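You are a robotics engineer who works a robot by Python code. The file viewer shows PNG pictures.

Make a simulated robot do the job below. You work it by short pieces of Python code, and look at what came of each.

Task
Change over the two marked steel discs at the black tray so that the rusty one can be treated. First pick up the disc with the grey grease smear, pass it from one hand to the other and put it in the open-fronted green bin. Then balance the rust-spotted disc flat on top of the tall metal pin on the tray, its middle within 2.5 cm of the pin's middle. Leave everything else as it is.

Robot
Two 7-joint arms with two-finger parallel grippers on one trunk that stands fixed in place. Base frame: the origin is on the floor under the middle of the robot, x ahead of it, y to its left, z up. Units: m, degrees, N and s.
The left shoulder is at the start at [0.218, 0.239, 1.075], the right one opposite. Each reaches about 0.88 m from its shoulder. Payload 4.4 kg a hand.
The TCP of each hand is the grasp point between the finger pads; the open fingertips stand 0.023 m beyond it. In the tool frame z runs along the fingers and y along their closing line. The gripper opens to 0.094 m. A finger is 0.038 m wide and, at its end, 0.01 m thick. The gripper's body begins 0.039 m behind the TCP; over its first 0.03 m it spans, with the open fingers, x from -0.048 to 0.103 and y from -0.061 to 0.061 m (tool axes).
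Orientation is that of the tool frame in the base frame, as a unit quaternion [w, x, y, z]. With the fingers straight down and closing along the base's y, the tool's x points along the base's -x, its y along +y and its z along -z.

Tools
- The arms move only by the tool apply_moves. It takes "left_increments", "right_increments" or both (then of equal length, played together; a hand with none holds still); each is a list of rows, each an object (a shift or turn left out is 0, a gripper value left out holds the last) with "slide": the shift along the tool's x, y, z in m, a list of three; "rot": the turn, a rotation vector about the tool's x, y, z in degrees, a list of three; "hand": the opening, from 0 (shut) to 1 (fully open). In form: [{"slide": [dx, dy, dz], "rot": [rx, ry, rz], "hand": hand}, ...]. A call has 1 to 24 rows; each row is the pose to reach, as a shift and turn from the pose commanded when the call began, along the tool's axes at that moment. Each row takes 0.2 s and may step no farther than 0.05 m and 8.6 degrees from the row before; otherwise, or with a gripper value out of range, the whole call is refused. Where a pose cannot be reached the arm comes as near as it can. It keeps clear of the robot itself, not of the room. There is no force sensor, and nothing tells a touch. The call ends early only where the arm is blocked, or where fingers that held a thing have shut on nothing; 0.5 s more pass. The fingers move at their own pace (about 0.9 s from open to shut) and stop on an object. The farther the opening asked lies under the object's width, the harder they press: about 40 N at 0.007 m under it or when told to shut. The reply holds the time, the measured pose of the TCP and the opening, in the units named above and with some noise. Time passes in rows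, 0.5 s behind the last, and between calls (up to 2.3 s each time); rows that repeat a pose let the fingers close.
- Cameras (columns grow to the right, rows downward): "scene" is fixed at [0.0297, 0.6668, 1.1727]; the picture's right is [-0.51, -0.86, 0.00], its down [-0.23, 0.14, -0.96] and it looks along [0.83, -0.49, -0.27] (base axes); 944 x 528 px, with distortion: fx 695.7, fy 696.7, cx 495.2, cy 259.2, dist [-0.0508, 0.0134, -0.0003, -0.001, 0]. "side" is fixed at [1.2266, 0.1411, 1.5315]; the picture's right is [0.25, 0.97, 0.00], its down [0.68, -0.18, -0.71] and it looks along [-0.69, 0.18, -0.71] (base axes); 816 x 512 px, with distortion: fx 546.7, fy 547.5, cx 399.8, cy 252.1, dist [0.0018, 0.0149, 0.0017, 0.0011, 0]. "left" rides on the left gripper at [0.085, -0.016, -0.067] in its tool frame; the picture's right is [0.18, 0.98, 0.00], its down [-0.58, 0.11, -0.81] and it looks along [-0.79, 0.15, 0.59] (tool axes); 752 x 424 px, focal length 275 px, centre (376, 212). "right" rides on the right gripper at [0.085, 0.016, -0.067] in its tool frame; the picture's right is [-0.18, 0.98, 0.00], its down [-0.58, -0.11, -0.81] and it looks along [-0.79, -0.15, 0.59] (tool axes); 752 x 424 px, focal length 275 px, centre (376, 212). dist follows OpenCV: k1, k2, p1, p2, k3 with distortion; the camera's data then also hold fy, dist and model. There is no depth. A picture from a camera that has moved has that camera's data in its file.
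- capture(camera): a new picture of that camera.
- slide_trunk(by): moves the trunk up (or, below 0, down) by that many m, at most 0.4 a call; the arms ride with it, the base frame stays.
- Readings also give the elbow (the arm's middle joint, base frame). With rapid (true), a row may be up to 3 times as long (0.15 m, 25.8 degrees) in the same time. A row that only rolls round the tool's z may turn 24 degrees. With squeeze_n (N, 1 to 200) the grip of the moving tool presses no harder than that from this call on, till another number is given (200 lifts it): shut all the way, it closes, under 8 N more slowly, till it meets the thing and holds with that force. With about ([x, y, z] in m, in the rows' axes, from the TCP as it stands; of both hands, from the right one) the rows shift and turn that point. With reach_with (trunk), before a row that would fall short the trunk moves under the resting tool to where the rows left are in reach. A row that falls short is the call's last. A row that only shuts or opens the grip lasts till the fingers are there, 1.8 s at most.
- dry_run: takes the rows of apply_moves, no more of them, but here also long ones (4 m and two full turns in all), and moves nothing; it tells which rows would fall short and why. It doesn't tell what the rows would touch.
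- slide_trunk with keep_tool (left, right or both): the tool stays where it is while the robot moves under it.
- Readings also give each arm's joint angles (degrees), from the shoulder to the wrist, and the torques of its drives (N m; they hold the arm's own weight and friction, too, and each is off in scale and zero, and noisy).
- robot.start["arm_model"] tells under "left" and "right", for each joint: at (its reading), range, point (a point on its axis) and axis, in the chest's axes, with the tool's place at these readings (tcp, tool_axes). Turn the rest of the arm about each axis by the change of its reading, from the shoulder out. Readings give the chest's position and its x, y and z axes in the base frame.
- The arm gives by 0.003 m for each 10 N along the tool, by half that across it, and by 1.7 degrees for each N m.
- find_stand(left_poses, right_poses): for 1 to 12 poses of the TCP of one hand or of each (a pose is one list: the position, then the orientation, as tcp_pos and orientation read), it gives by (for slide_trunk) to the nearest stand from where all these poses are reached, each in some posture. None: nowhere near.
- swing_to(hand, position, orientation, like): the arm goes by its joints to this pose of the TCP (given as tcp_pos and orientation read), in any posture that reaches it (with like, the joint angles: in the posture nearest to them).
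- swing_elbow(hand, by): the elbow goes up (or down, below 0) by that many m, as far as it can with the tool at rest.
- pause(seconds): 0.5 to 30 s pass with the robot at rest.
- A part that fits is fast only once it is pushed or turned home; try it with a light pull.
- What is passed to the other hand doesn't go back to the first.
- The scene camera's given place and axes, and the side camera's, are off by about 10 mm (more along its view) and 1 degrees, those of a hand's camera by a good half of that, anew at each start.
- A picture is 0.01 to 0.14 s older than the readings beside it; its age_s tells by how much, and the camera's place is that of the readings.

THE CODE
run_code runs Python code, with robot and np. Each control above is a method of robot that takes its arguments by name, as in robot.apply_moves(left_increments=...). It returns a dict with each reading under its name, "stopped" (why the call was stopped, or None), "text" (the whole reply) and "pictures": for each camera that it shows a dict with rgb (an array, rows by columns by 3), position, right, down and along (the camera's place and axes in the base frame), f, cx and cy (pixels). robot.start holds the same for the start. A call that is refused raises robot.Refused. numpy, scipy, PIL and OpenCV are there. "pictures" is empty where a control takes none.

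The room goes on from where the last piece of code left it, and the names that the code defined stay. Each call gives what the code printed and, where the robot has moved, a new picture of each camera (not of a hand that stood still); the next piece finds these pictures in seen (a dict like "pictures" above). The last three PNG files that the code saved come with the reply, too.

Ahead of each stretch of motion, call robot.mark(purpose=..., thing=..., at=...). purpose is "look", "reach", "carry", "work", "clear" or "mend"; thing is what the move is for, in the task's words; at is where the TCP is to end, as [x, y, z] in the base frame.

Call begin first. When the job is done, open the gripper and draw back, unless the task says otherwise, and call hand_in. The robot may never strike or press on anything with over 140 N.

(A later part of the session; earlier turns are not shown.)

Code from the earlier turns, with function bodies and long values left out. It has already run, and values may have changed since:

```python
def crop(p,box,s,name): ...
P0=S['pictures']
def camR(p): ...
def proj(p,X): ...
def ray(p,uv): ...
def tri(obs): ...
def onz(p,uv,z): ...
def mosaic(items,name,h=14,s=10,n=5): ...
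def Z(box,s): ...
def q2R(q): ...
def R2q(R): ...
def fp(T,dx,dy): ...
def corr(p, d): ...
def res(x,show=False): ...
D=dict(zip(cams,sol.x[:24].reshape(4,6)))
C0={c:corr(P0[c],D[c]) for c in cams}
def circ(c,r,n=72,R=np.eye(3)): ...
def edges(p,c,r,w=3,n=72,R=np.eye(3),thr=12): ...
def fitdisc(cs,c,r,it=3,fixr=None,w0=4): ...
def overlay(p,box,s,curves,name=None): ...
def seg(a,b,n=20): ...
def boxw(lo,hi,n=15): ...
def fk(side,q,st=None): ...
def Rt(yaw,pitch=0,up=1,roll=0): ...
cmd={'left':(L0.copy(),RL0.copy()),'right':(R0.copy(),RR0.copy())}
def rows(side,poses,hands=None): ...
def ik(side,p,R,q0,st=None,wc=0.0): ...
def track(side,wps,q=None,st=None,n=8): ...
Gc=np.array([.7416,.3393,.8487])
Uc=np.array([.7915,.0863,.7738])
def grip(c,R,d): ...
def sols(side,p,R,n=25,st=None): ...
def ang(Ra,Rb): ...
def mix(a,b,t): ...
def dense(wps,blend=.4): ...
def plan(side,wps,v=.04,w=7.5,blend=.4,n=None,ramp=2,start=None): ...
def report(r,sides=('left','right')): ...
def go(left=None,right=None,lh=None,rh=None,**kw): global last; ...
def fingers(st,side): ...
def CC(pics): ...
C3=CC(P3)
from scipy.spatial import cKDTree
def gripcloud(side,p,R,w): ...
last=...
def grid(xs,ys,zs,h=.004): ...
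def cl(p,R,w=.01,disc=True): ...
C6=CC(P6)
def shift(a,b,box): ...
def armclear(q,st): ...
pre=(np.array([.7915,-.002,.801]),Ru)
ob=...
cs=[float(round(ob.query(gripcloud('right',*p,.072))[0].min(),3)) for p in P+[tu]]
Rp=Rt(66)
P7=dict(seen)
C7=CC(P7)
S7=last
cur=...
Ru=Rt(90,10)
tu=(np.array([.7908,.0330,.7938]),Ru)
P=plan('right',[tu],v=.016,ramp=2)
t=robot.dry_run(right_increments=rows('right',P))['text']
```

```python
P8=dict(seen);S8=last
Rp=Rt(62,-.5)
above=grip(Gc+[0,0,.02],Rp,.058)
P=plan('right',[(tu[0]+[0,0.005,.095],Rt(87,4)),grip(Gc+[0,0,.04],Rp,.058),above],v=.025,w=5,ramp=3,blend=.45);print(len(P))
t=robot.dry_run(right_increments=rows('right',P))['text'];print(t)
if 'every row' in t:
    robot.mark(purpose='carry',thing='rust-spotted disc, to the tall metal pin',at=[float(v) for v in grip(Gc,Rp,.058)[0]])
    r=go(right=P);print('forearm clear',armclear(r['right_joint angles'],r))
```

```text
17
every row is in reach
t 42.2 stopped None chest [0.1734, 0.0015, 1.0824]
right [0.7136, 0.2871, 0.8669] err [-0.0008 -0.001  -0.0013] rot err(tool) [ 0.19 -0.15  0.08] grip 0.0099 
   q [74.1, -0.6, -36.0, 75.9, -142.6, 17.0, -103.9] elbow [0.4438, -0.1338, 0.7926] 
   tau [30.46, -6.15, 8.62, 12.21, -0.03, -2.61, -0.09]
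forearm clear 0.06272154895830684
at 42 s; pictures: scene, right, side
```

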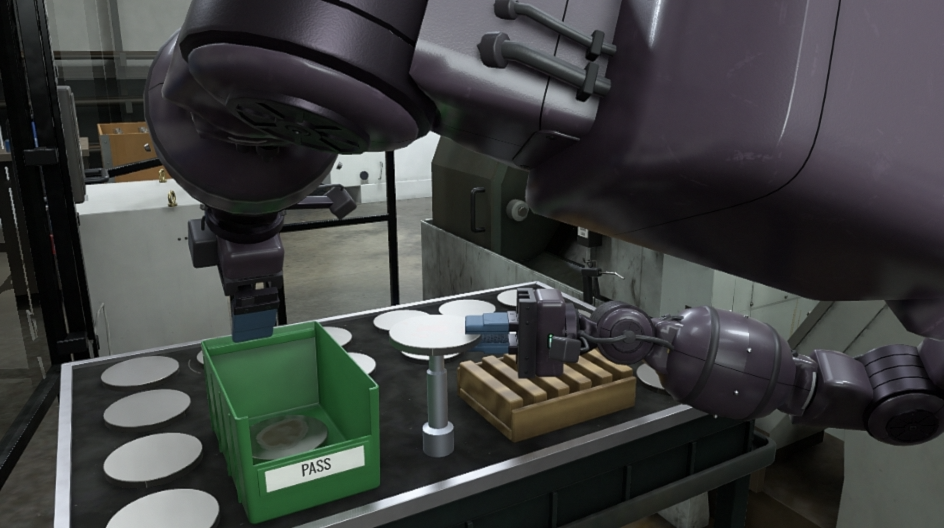

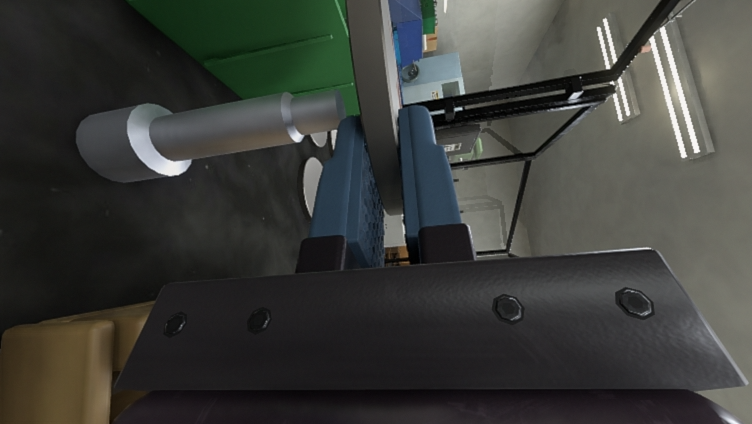

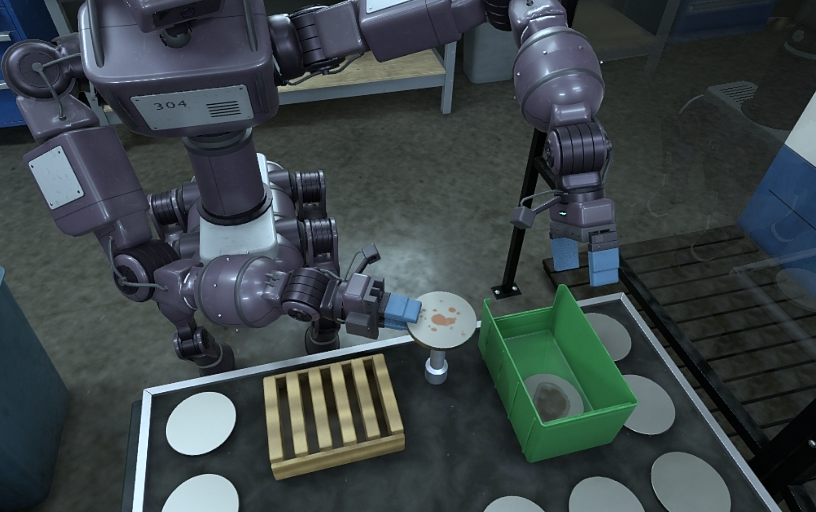

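```python
P9=dict(seen);C9=CC(P9);S9=last
ref=fitdisc([C0['scene'],C0['side']],Gc+[0,0,.005],.0546,fixr=.0546);print('ref',ref)
f=fitdisc([C9['scene'],C9['side']],Gc+[0,0,.024],.0546,fixr=.0546);print('now',f)
print('pin top',fitdisc([C3['side'],C3['right'],C6['side']],[.7416,.3392,.8437],.009,w0=2))
c=f[0][:3]
cur=[circ(c,.0546),circ(c-[0,0,.01],.0546),circ([.7415,.3392,.8437],.009),seg(c,c-[0,0,.16],60)]
overlay(C9['scene'],(370,290,560,470),6,cur,'a.png');overlay(C9['side'],(370,275,500,395),8,cur,'b.png');overlay(C9['right'],(220,0,500,250),4,cur,'c.png');
```

```text
ref (array([0.7417, 0.3396, 0.8538, 0.0546]), np.float64(0.2848834443903962), [69, 71])
now (array([0.7406, 0.3394, 0.8713, 0.0546]), np.float64(0.2130389391290022), [40, 64])
pin top (array([0.7412, 0.3389, 0.8434, 0.0091]), np.float64(0.30033428868457246), [72, 72, 72])
at 42 s; pictures: a.png, b.png, c.png
```

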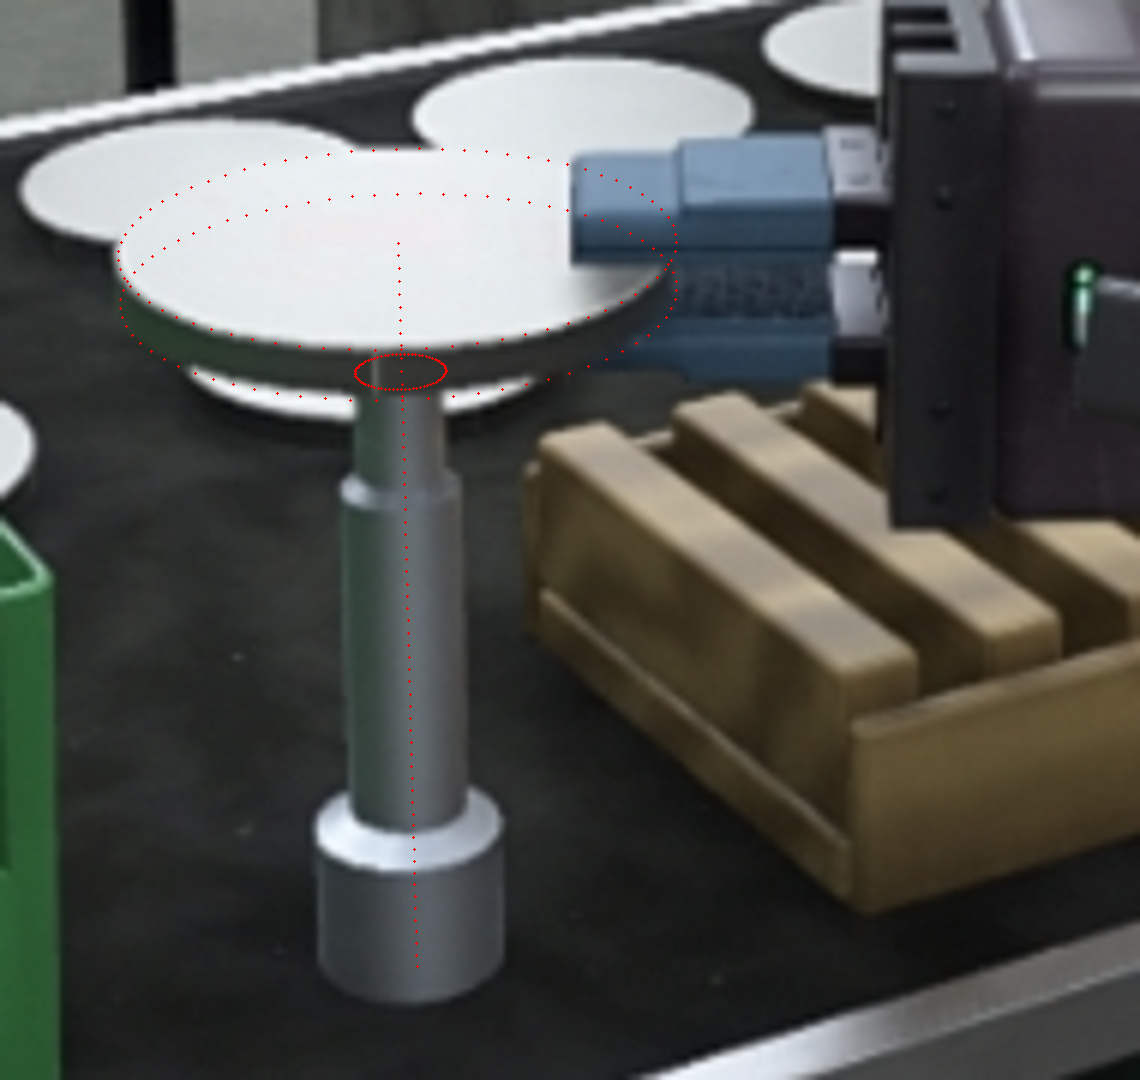

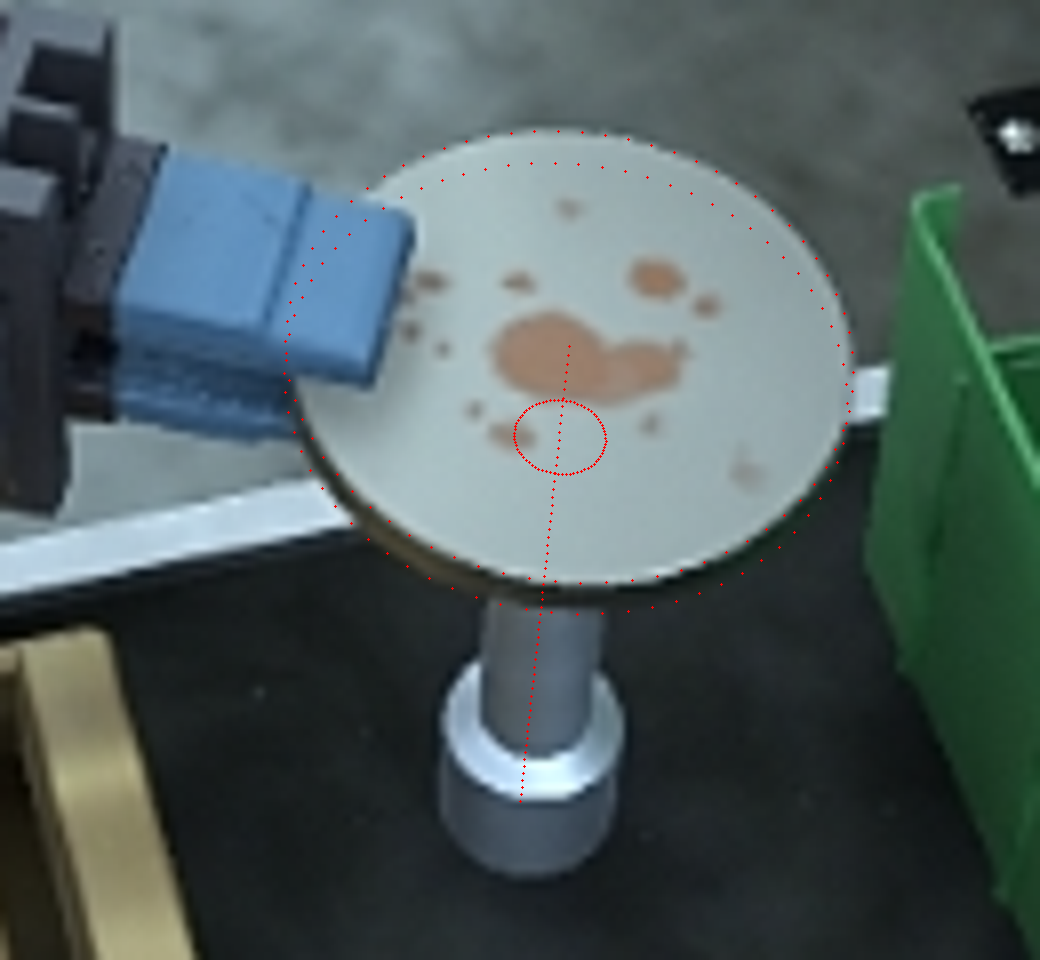

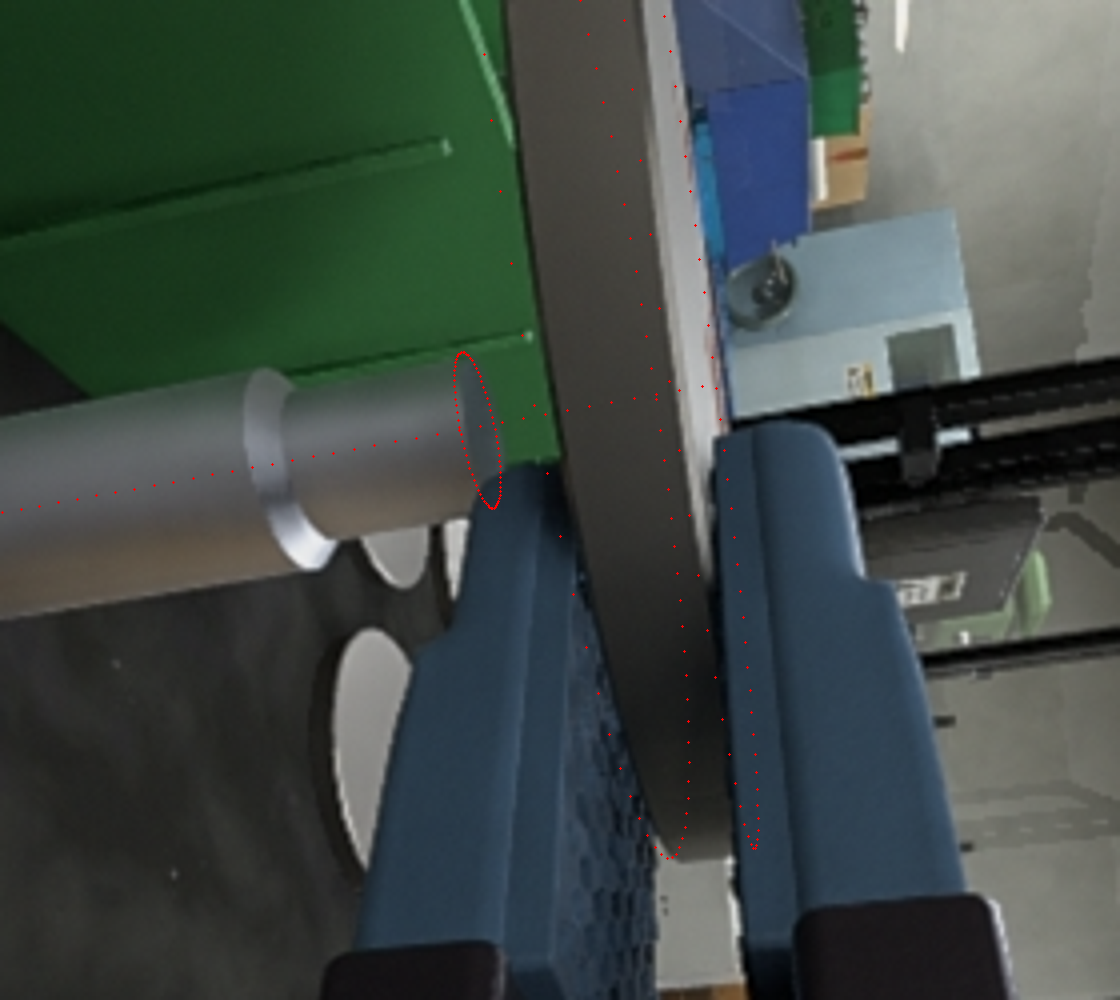

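```python
seat=(cmd['right'][0]+[.0007,0,-.0193],Rt(62,-.1))
P=plan('right',[seat],v=.008,ramp=2);print(len(P))
robot.mark(purpose='carry',thing='rust-spotted disc, to the tall metal pin',at=[float(v) for v in seat[0]])
r=go(right=P)
Cn=CC(r['pictures']);print(fitdisc([Cn['scene'],Cn['side']],Gc+[0,0,.005],.0546,fixr=.0546))
```

```text
5
t 43.7 stopped None chest [0.1732, -0.0, 1.0824]
right [0.7153, 0.2888, 0.8482] err [ 0.0002  0.0007 -0.0007] rot err(tool) [-0.19 -0.07  0.16] grip 0.0099 
   q [74.4, 0.4, -38.2, 73.5, -140.4, 13.6, -104.5] elbow [0.4454, -0.1402, 0.7937] 
   tau [28.33, -5.07, 8.36, 11.03, -0.08, -2.14, -0.16]
Traceback (most recent call last):
  File "code30", line 6, in <module>
    Cn=CC(r['pictures']);print(fitdisc([Cn['scene'],Cn['side']],Gc+[0,0,.005],.0546,fixr=.0546))
                                        ~~^^^^^^^^^
KeyError: 'scene'
at 44 s; pictures: scene, right, side
```

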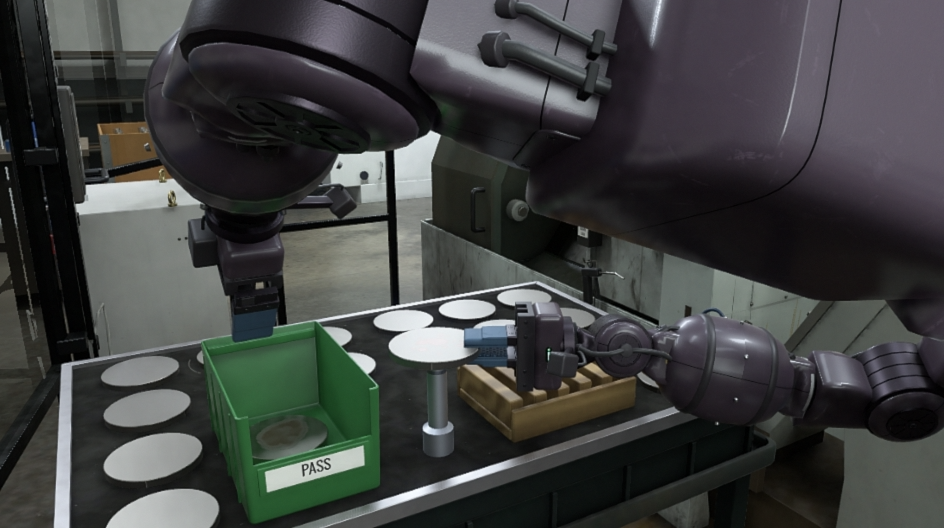

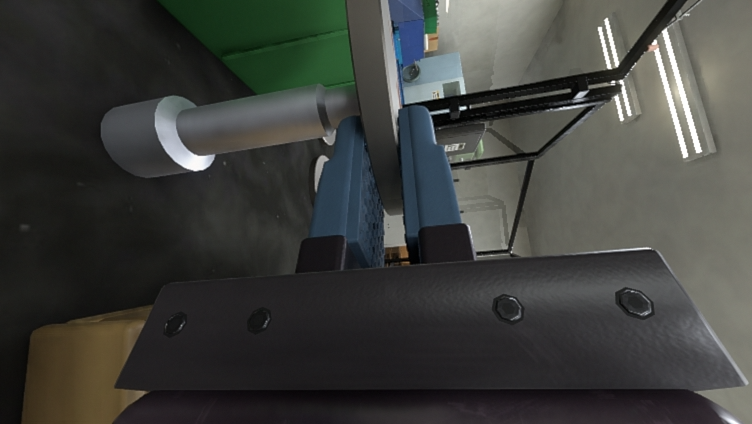

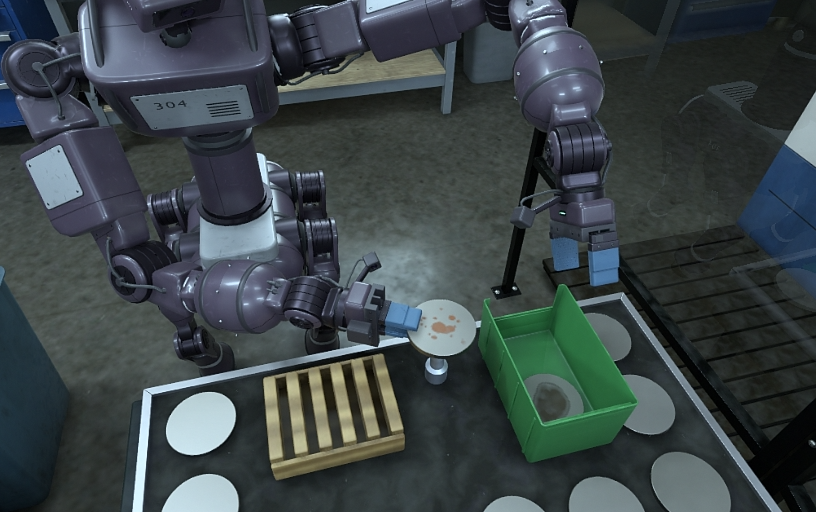

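```python
P10=dict(seen);Cn=CC(P10);f=fitdisc([Cn['scene'],Cn['side']],Gc+[0,0,.005],.0546,fixr=.0546);print(f)
c=f[0][:3]
cur=[circ(c,.0546),circ(c-[0,0,.01],.0546),circ([.7415,.3392,.8437],.009),seg(c,c-[0,0,.16],60)]
overlay(Cn['scene'],(370,290,560,470),6,cur,'a.png');overlay(Cn['side'],(370,275,500,395),8,cur,'b.png');overlay(Cn['right'],(220,0,500,250),4,cur,'c.png');
x=robot.capture(camera='right');print(x['text'])
```

```text
(array([0.743 , 0.3402, 0.8539, 0.0546]), np.float64(0.20973804623121314), [56, 66])
taken
at 44 s; pictures: a.png, b.png, c.png
```

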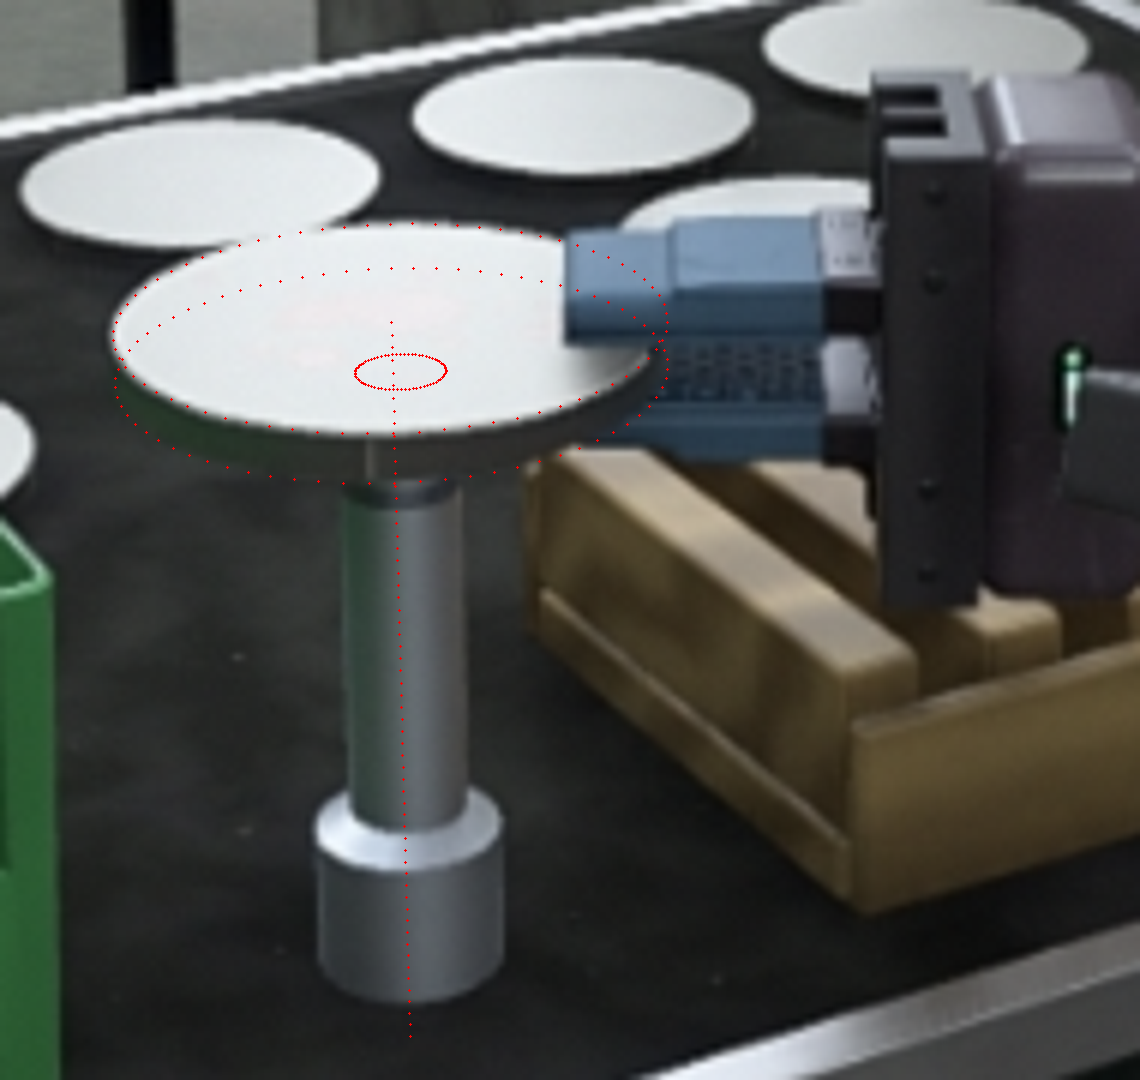

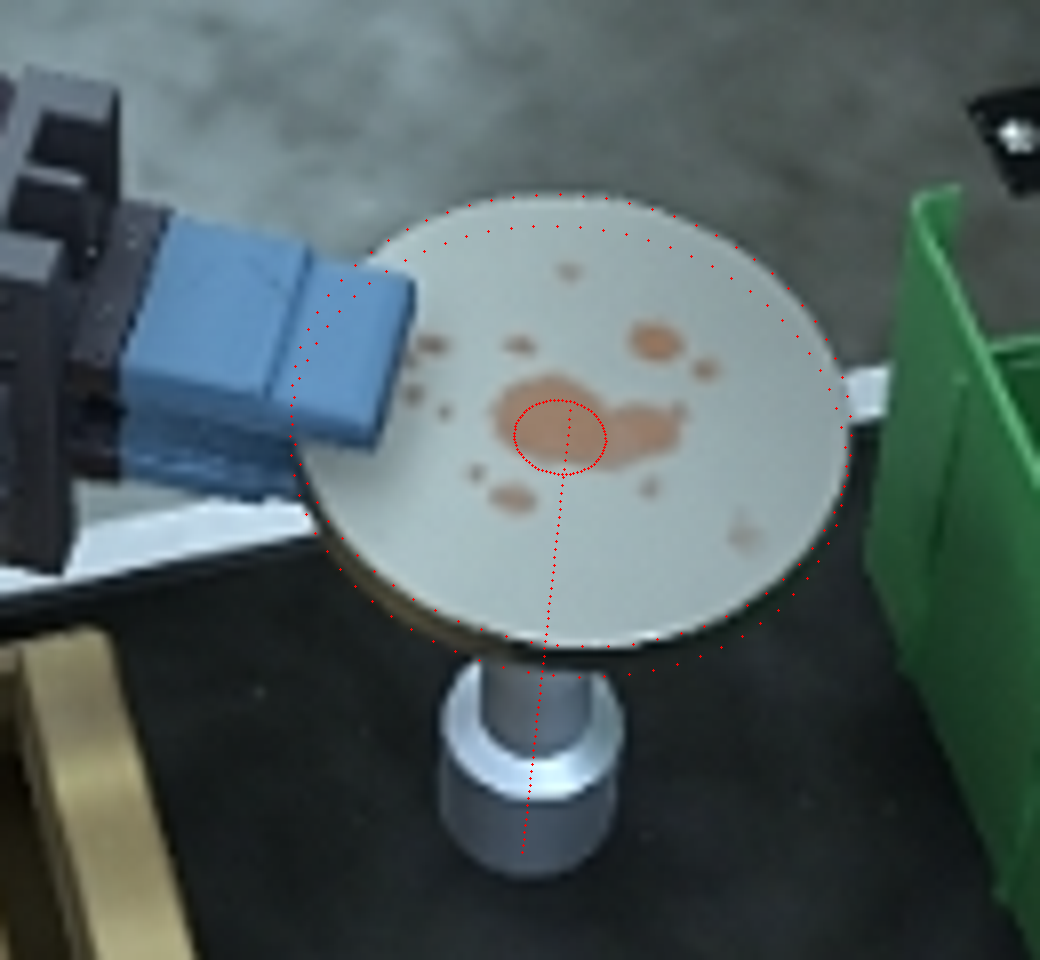

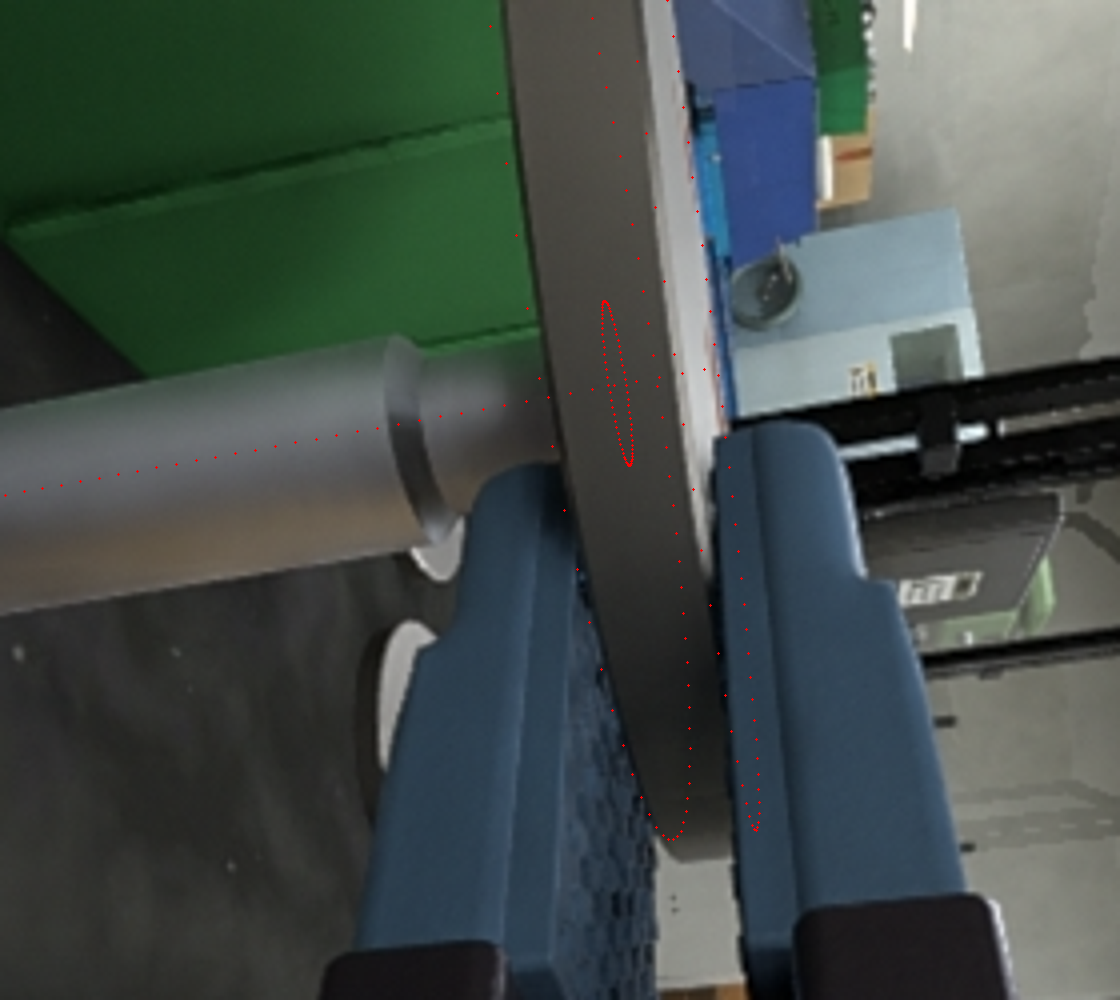

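```python
away=(grip(Gc,Rt(62),.20)[0]+[0,0,.06],Rt(62))
robot.mark(purpose='clear',thing='rust-spotted disc',at=[float(v) for v in away[0]])
r=go(right=[cmd['right']],rh=.3)
def snap(c): return corr(robot.capture(camera=c)['pictures'][c],D[c])
print(fitdisc([snap('scene'),snap('side')],Gc+[0,0,.005],.0546,fixr=.0546))
```

```text
t 44.4 stopped None chest [0.173, -0.0002, 1.0825]
right [0.7151, 0.2885, 0.8481] err [ 0.      0.0004 -0.0008] rot err(tool) [-0.02 -0.31  0.2 ] grip 0.028 
   q [74.4, 0.4, -38.1, 73.6, -140.6, 14.0, -104.5] elbow [0.4454, -0.1402, 0.7937] 
   tau [25.9, -4.81, 6.77, 8.2, -0.18, -0.66, -0.13]
(array([0.743 , 0.3405, 0.8538, 0.0546]), np.float64(0.2046300677385838), [62, 58])
at 44 s; pictures: scene, right, side
```

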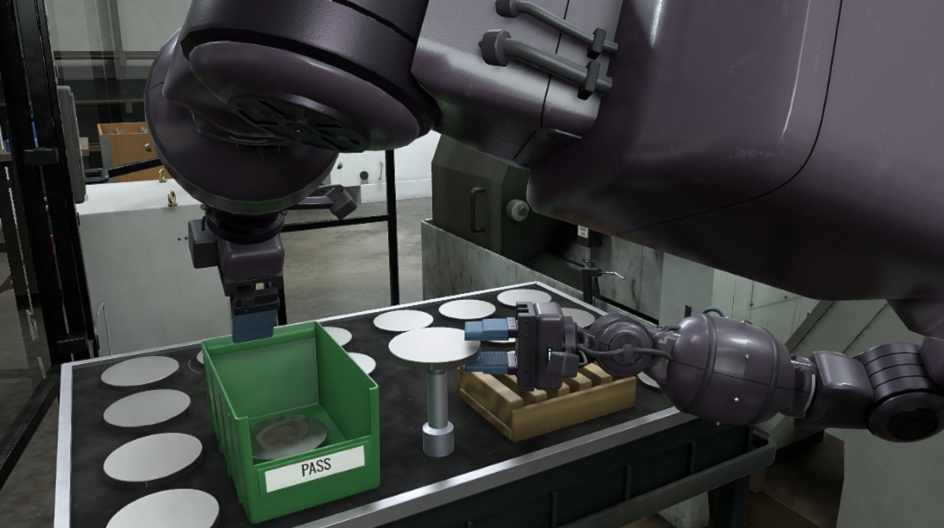

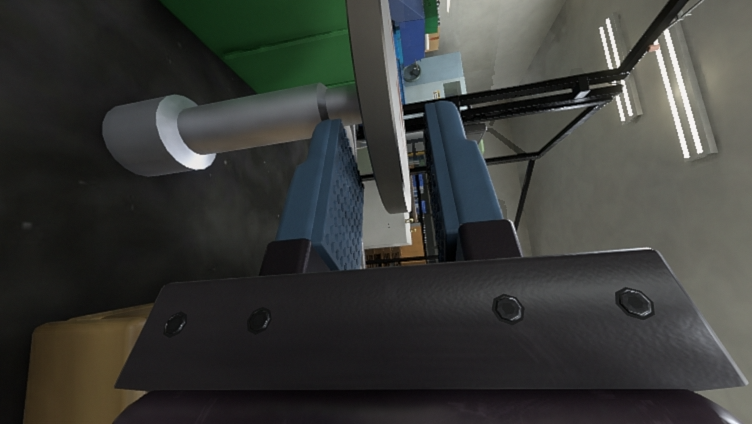

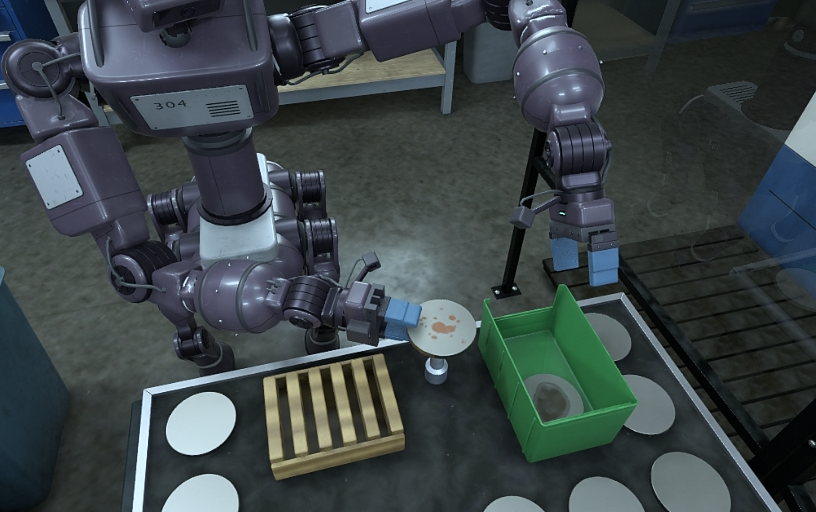

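```python
P=plan('right',[grip(Gc,Rt(62),.15),away],v=.03,ramp=3,blend=.35)
t=robot.dry_run(right_increments=rows('right',P))['text'];print(t,len(P))
if 'every row' in t:
    robot.mark(purpose='clear',thing='rust-spotted disc',at=[float(v) for v in away[0]])
    r=go(right=P,rh=list(np.minimum(1,np.linspace(.48,1.3,len(P)))))
a,b=snap('scene'),snap('side')
print('rusty',fitdisc([a,b],Gc+[0,0,.005],.0546,fixr=.0546))
print('bin',shift(P0['scene'],a,(240,465,392,527)),'rack',shift(P0['side'],b,(335,345,415,470)),'pin',shift(P0['scene'],a,(410,385,456,465)))
for uv in [(201,423),(201,503),(600,337),(640,404)]: print(fitdisc([b,a],onz(b,uv,.725)[0],.0545)[0])
```

```text
every row is in reach 9
t 47.2 stopped None chest [0.173, -0.0002, 1.0824]
right [0.6469, 0.1638, 0.9086] err [-0.0008  0.0011 -0.0001] rot err(tool) [ 0.08 -0.17 -0.02] grip 0.0931 
   q [59.4, 9.0, -31.3, 108.3, -147.2, 34.4, -98.8] elbow [0.3927, -0.2224, 0.7398] 
   tau [19.29, -3.06, 5.26, 7.68, 0.01, -0.9, -0.21]
rusty (array([0.7431, 0.3407, 0.8538, 0.0546]), np.float64(0.21826835266410624), [68, 69])
bin [-0.02 -0.02] rack [-0.03  0.46] pin [-0.08 -0.01]
[ 0.741  -0.0525  0.7231  0.0545]
[ 0.8825 -0.054   0.7229  0.0545]
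[0.7411 0.6549 0.7237 0.0547]
[0.8798 0.6517 0.7243 0.0546]
at 47 s; pictures: scene, right, side
```

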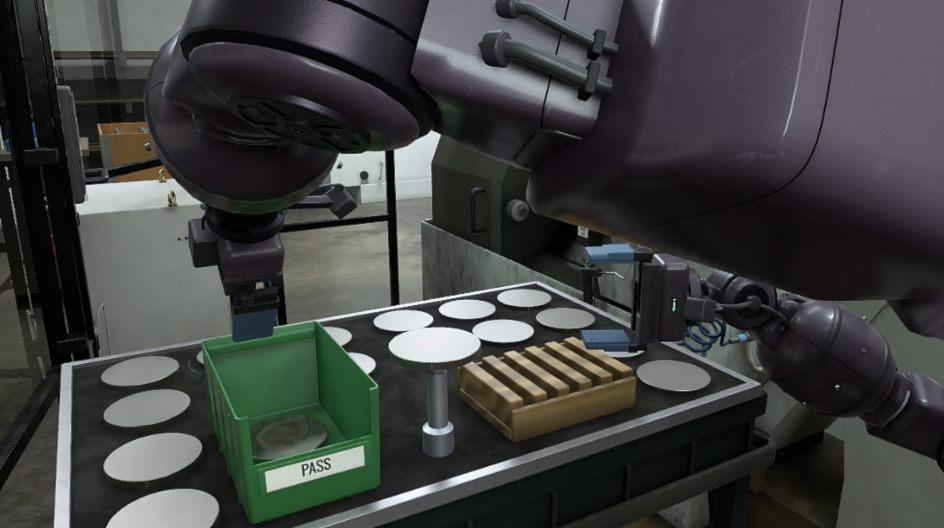

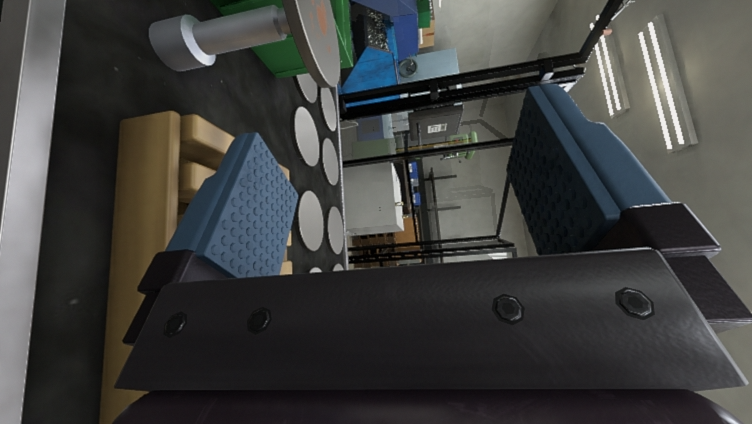

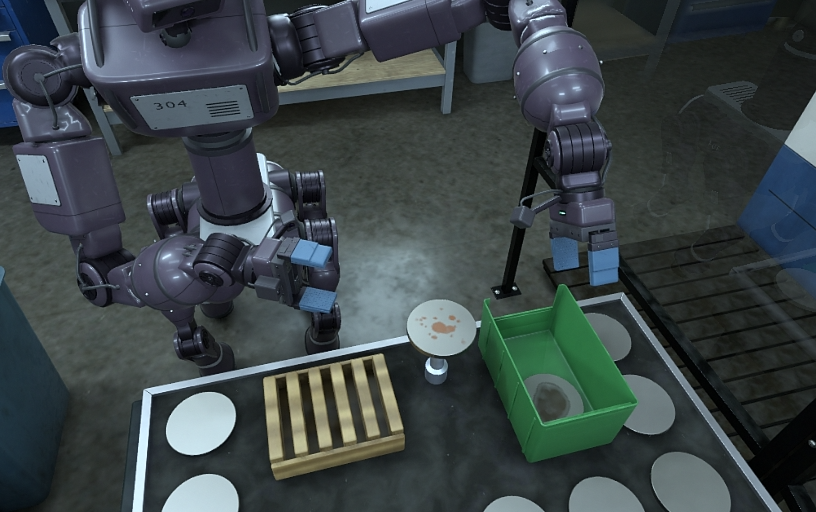

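Request:
hand_in()

```text
Handed in.
```

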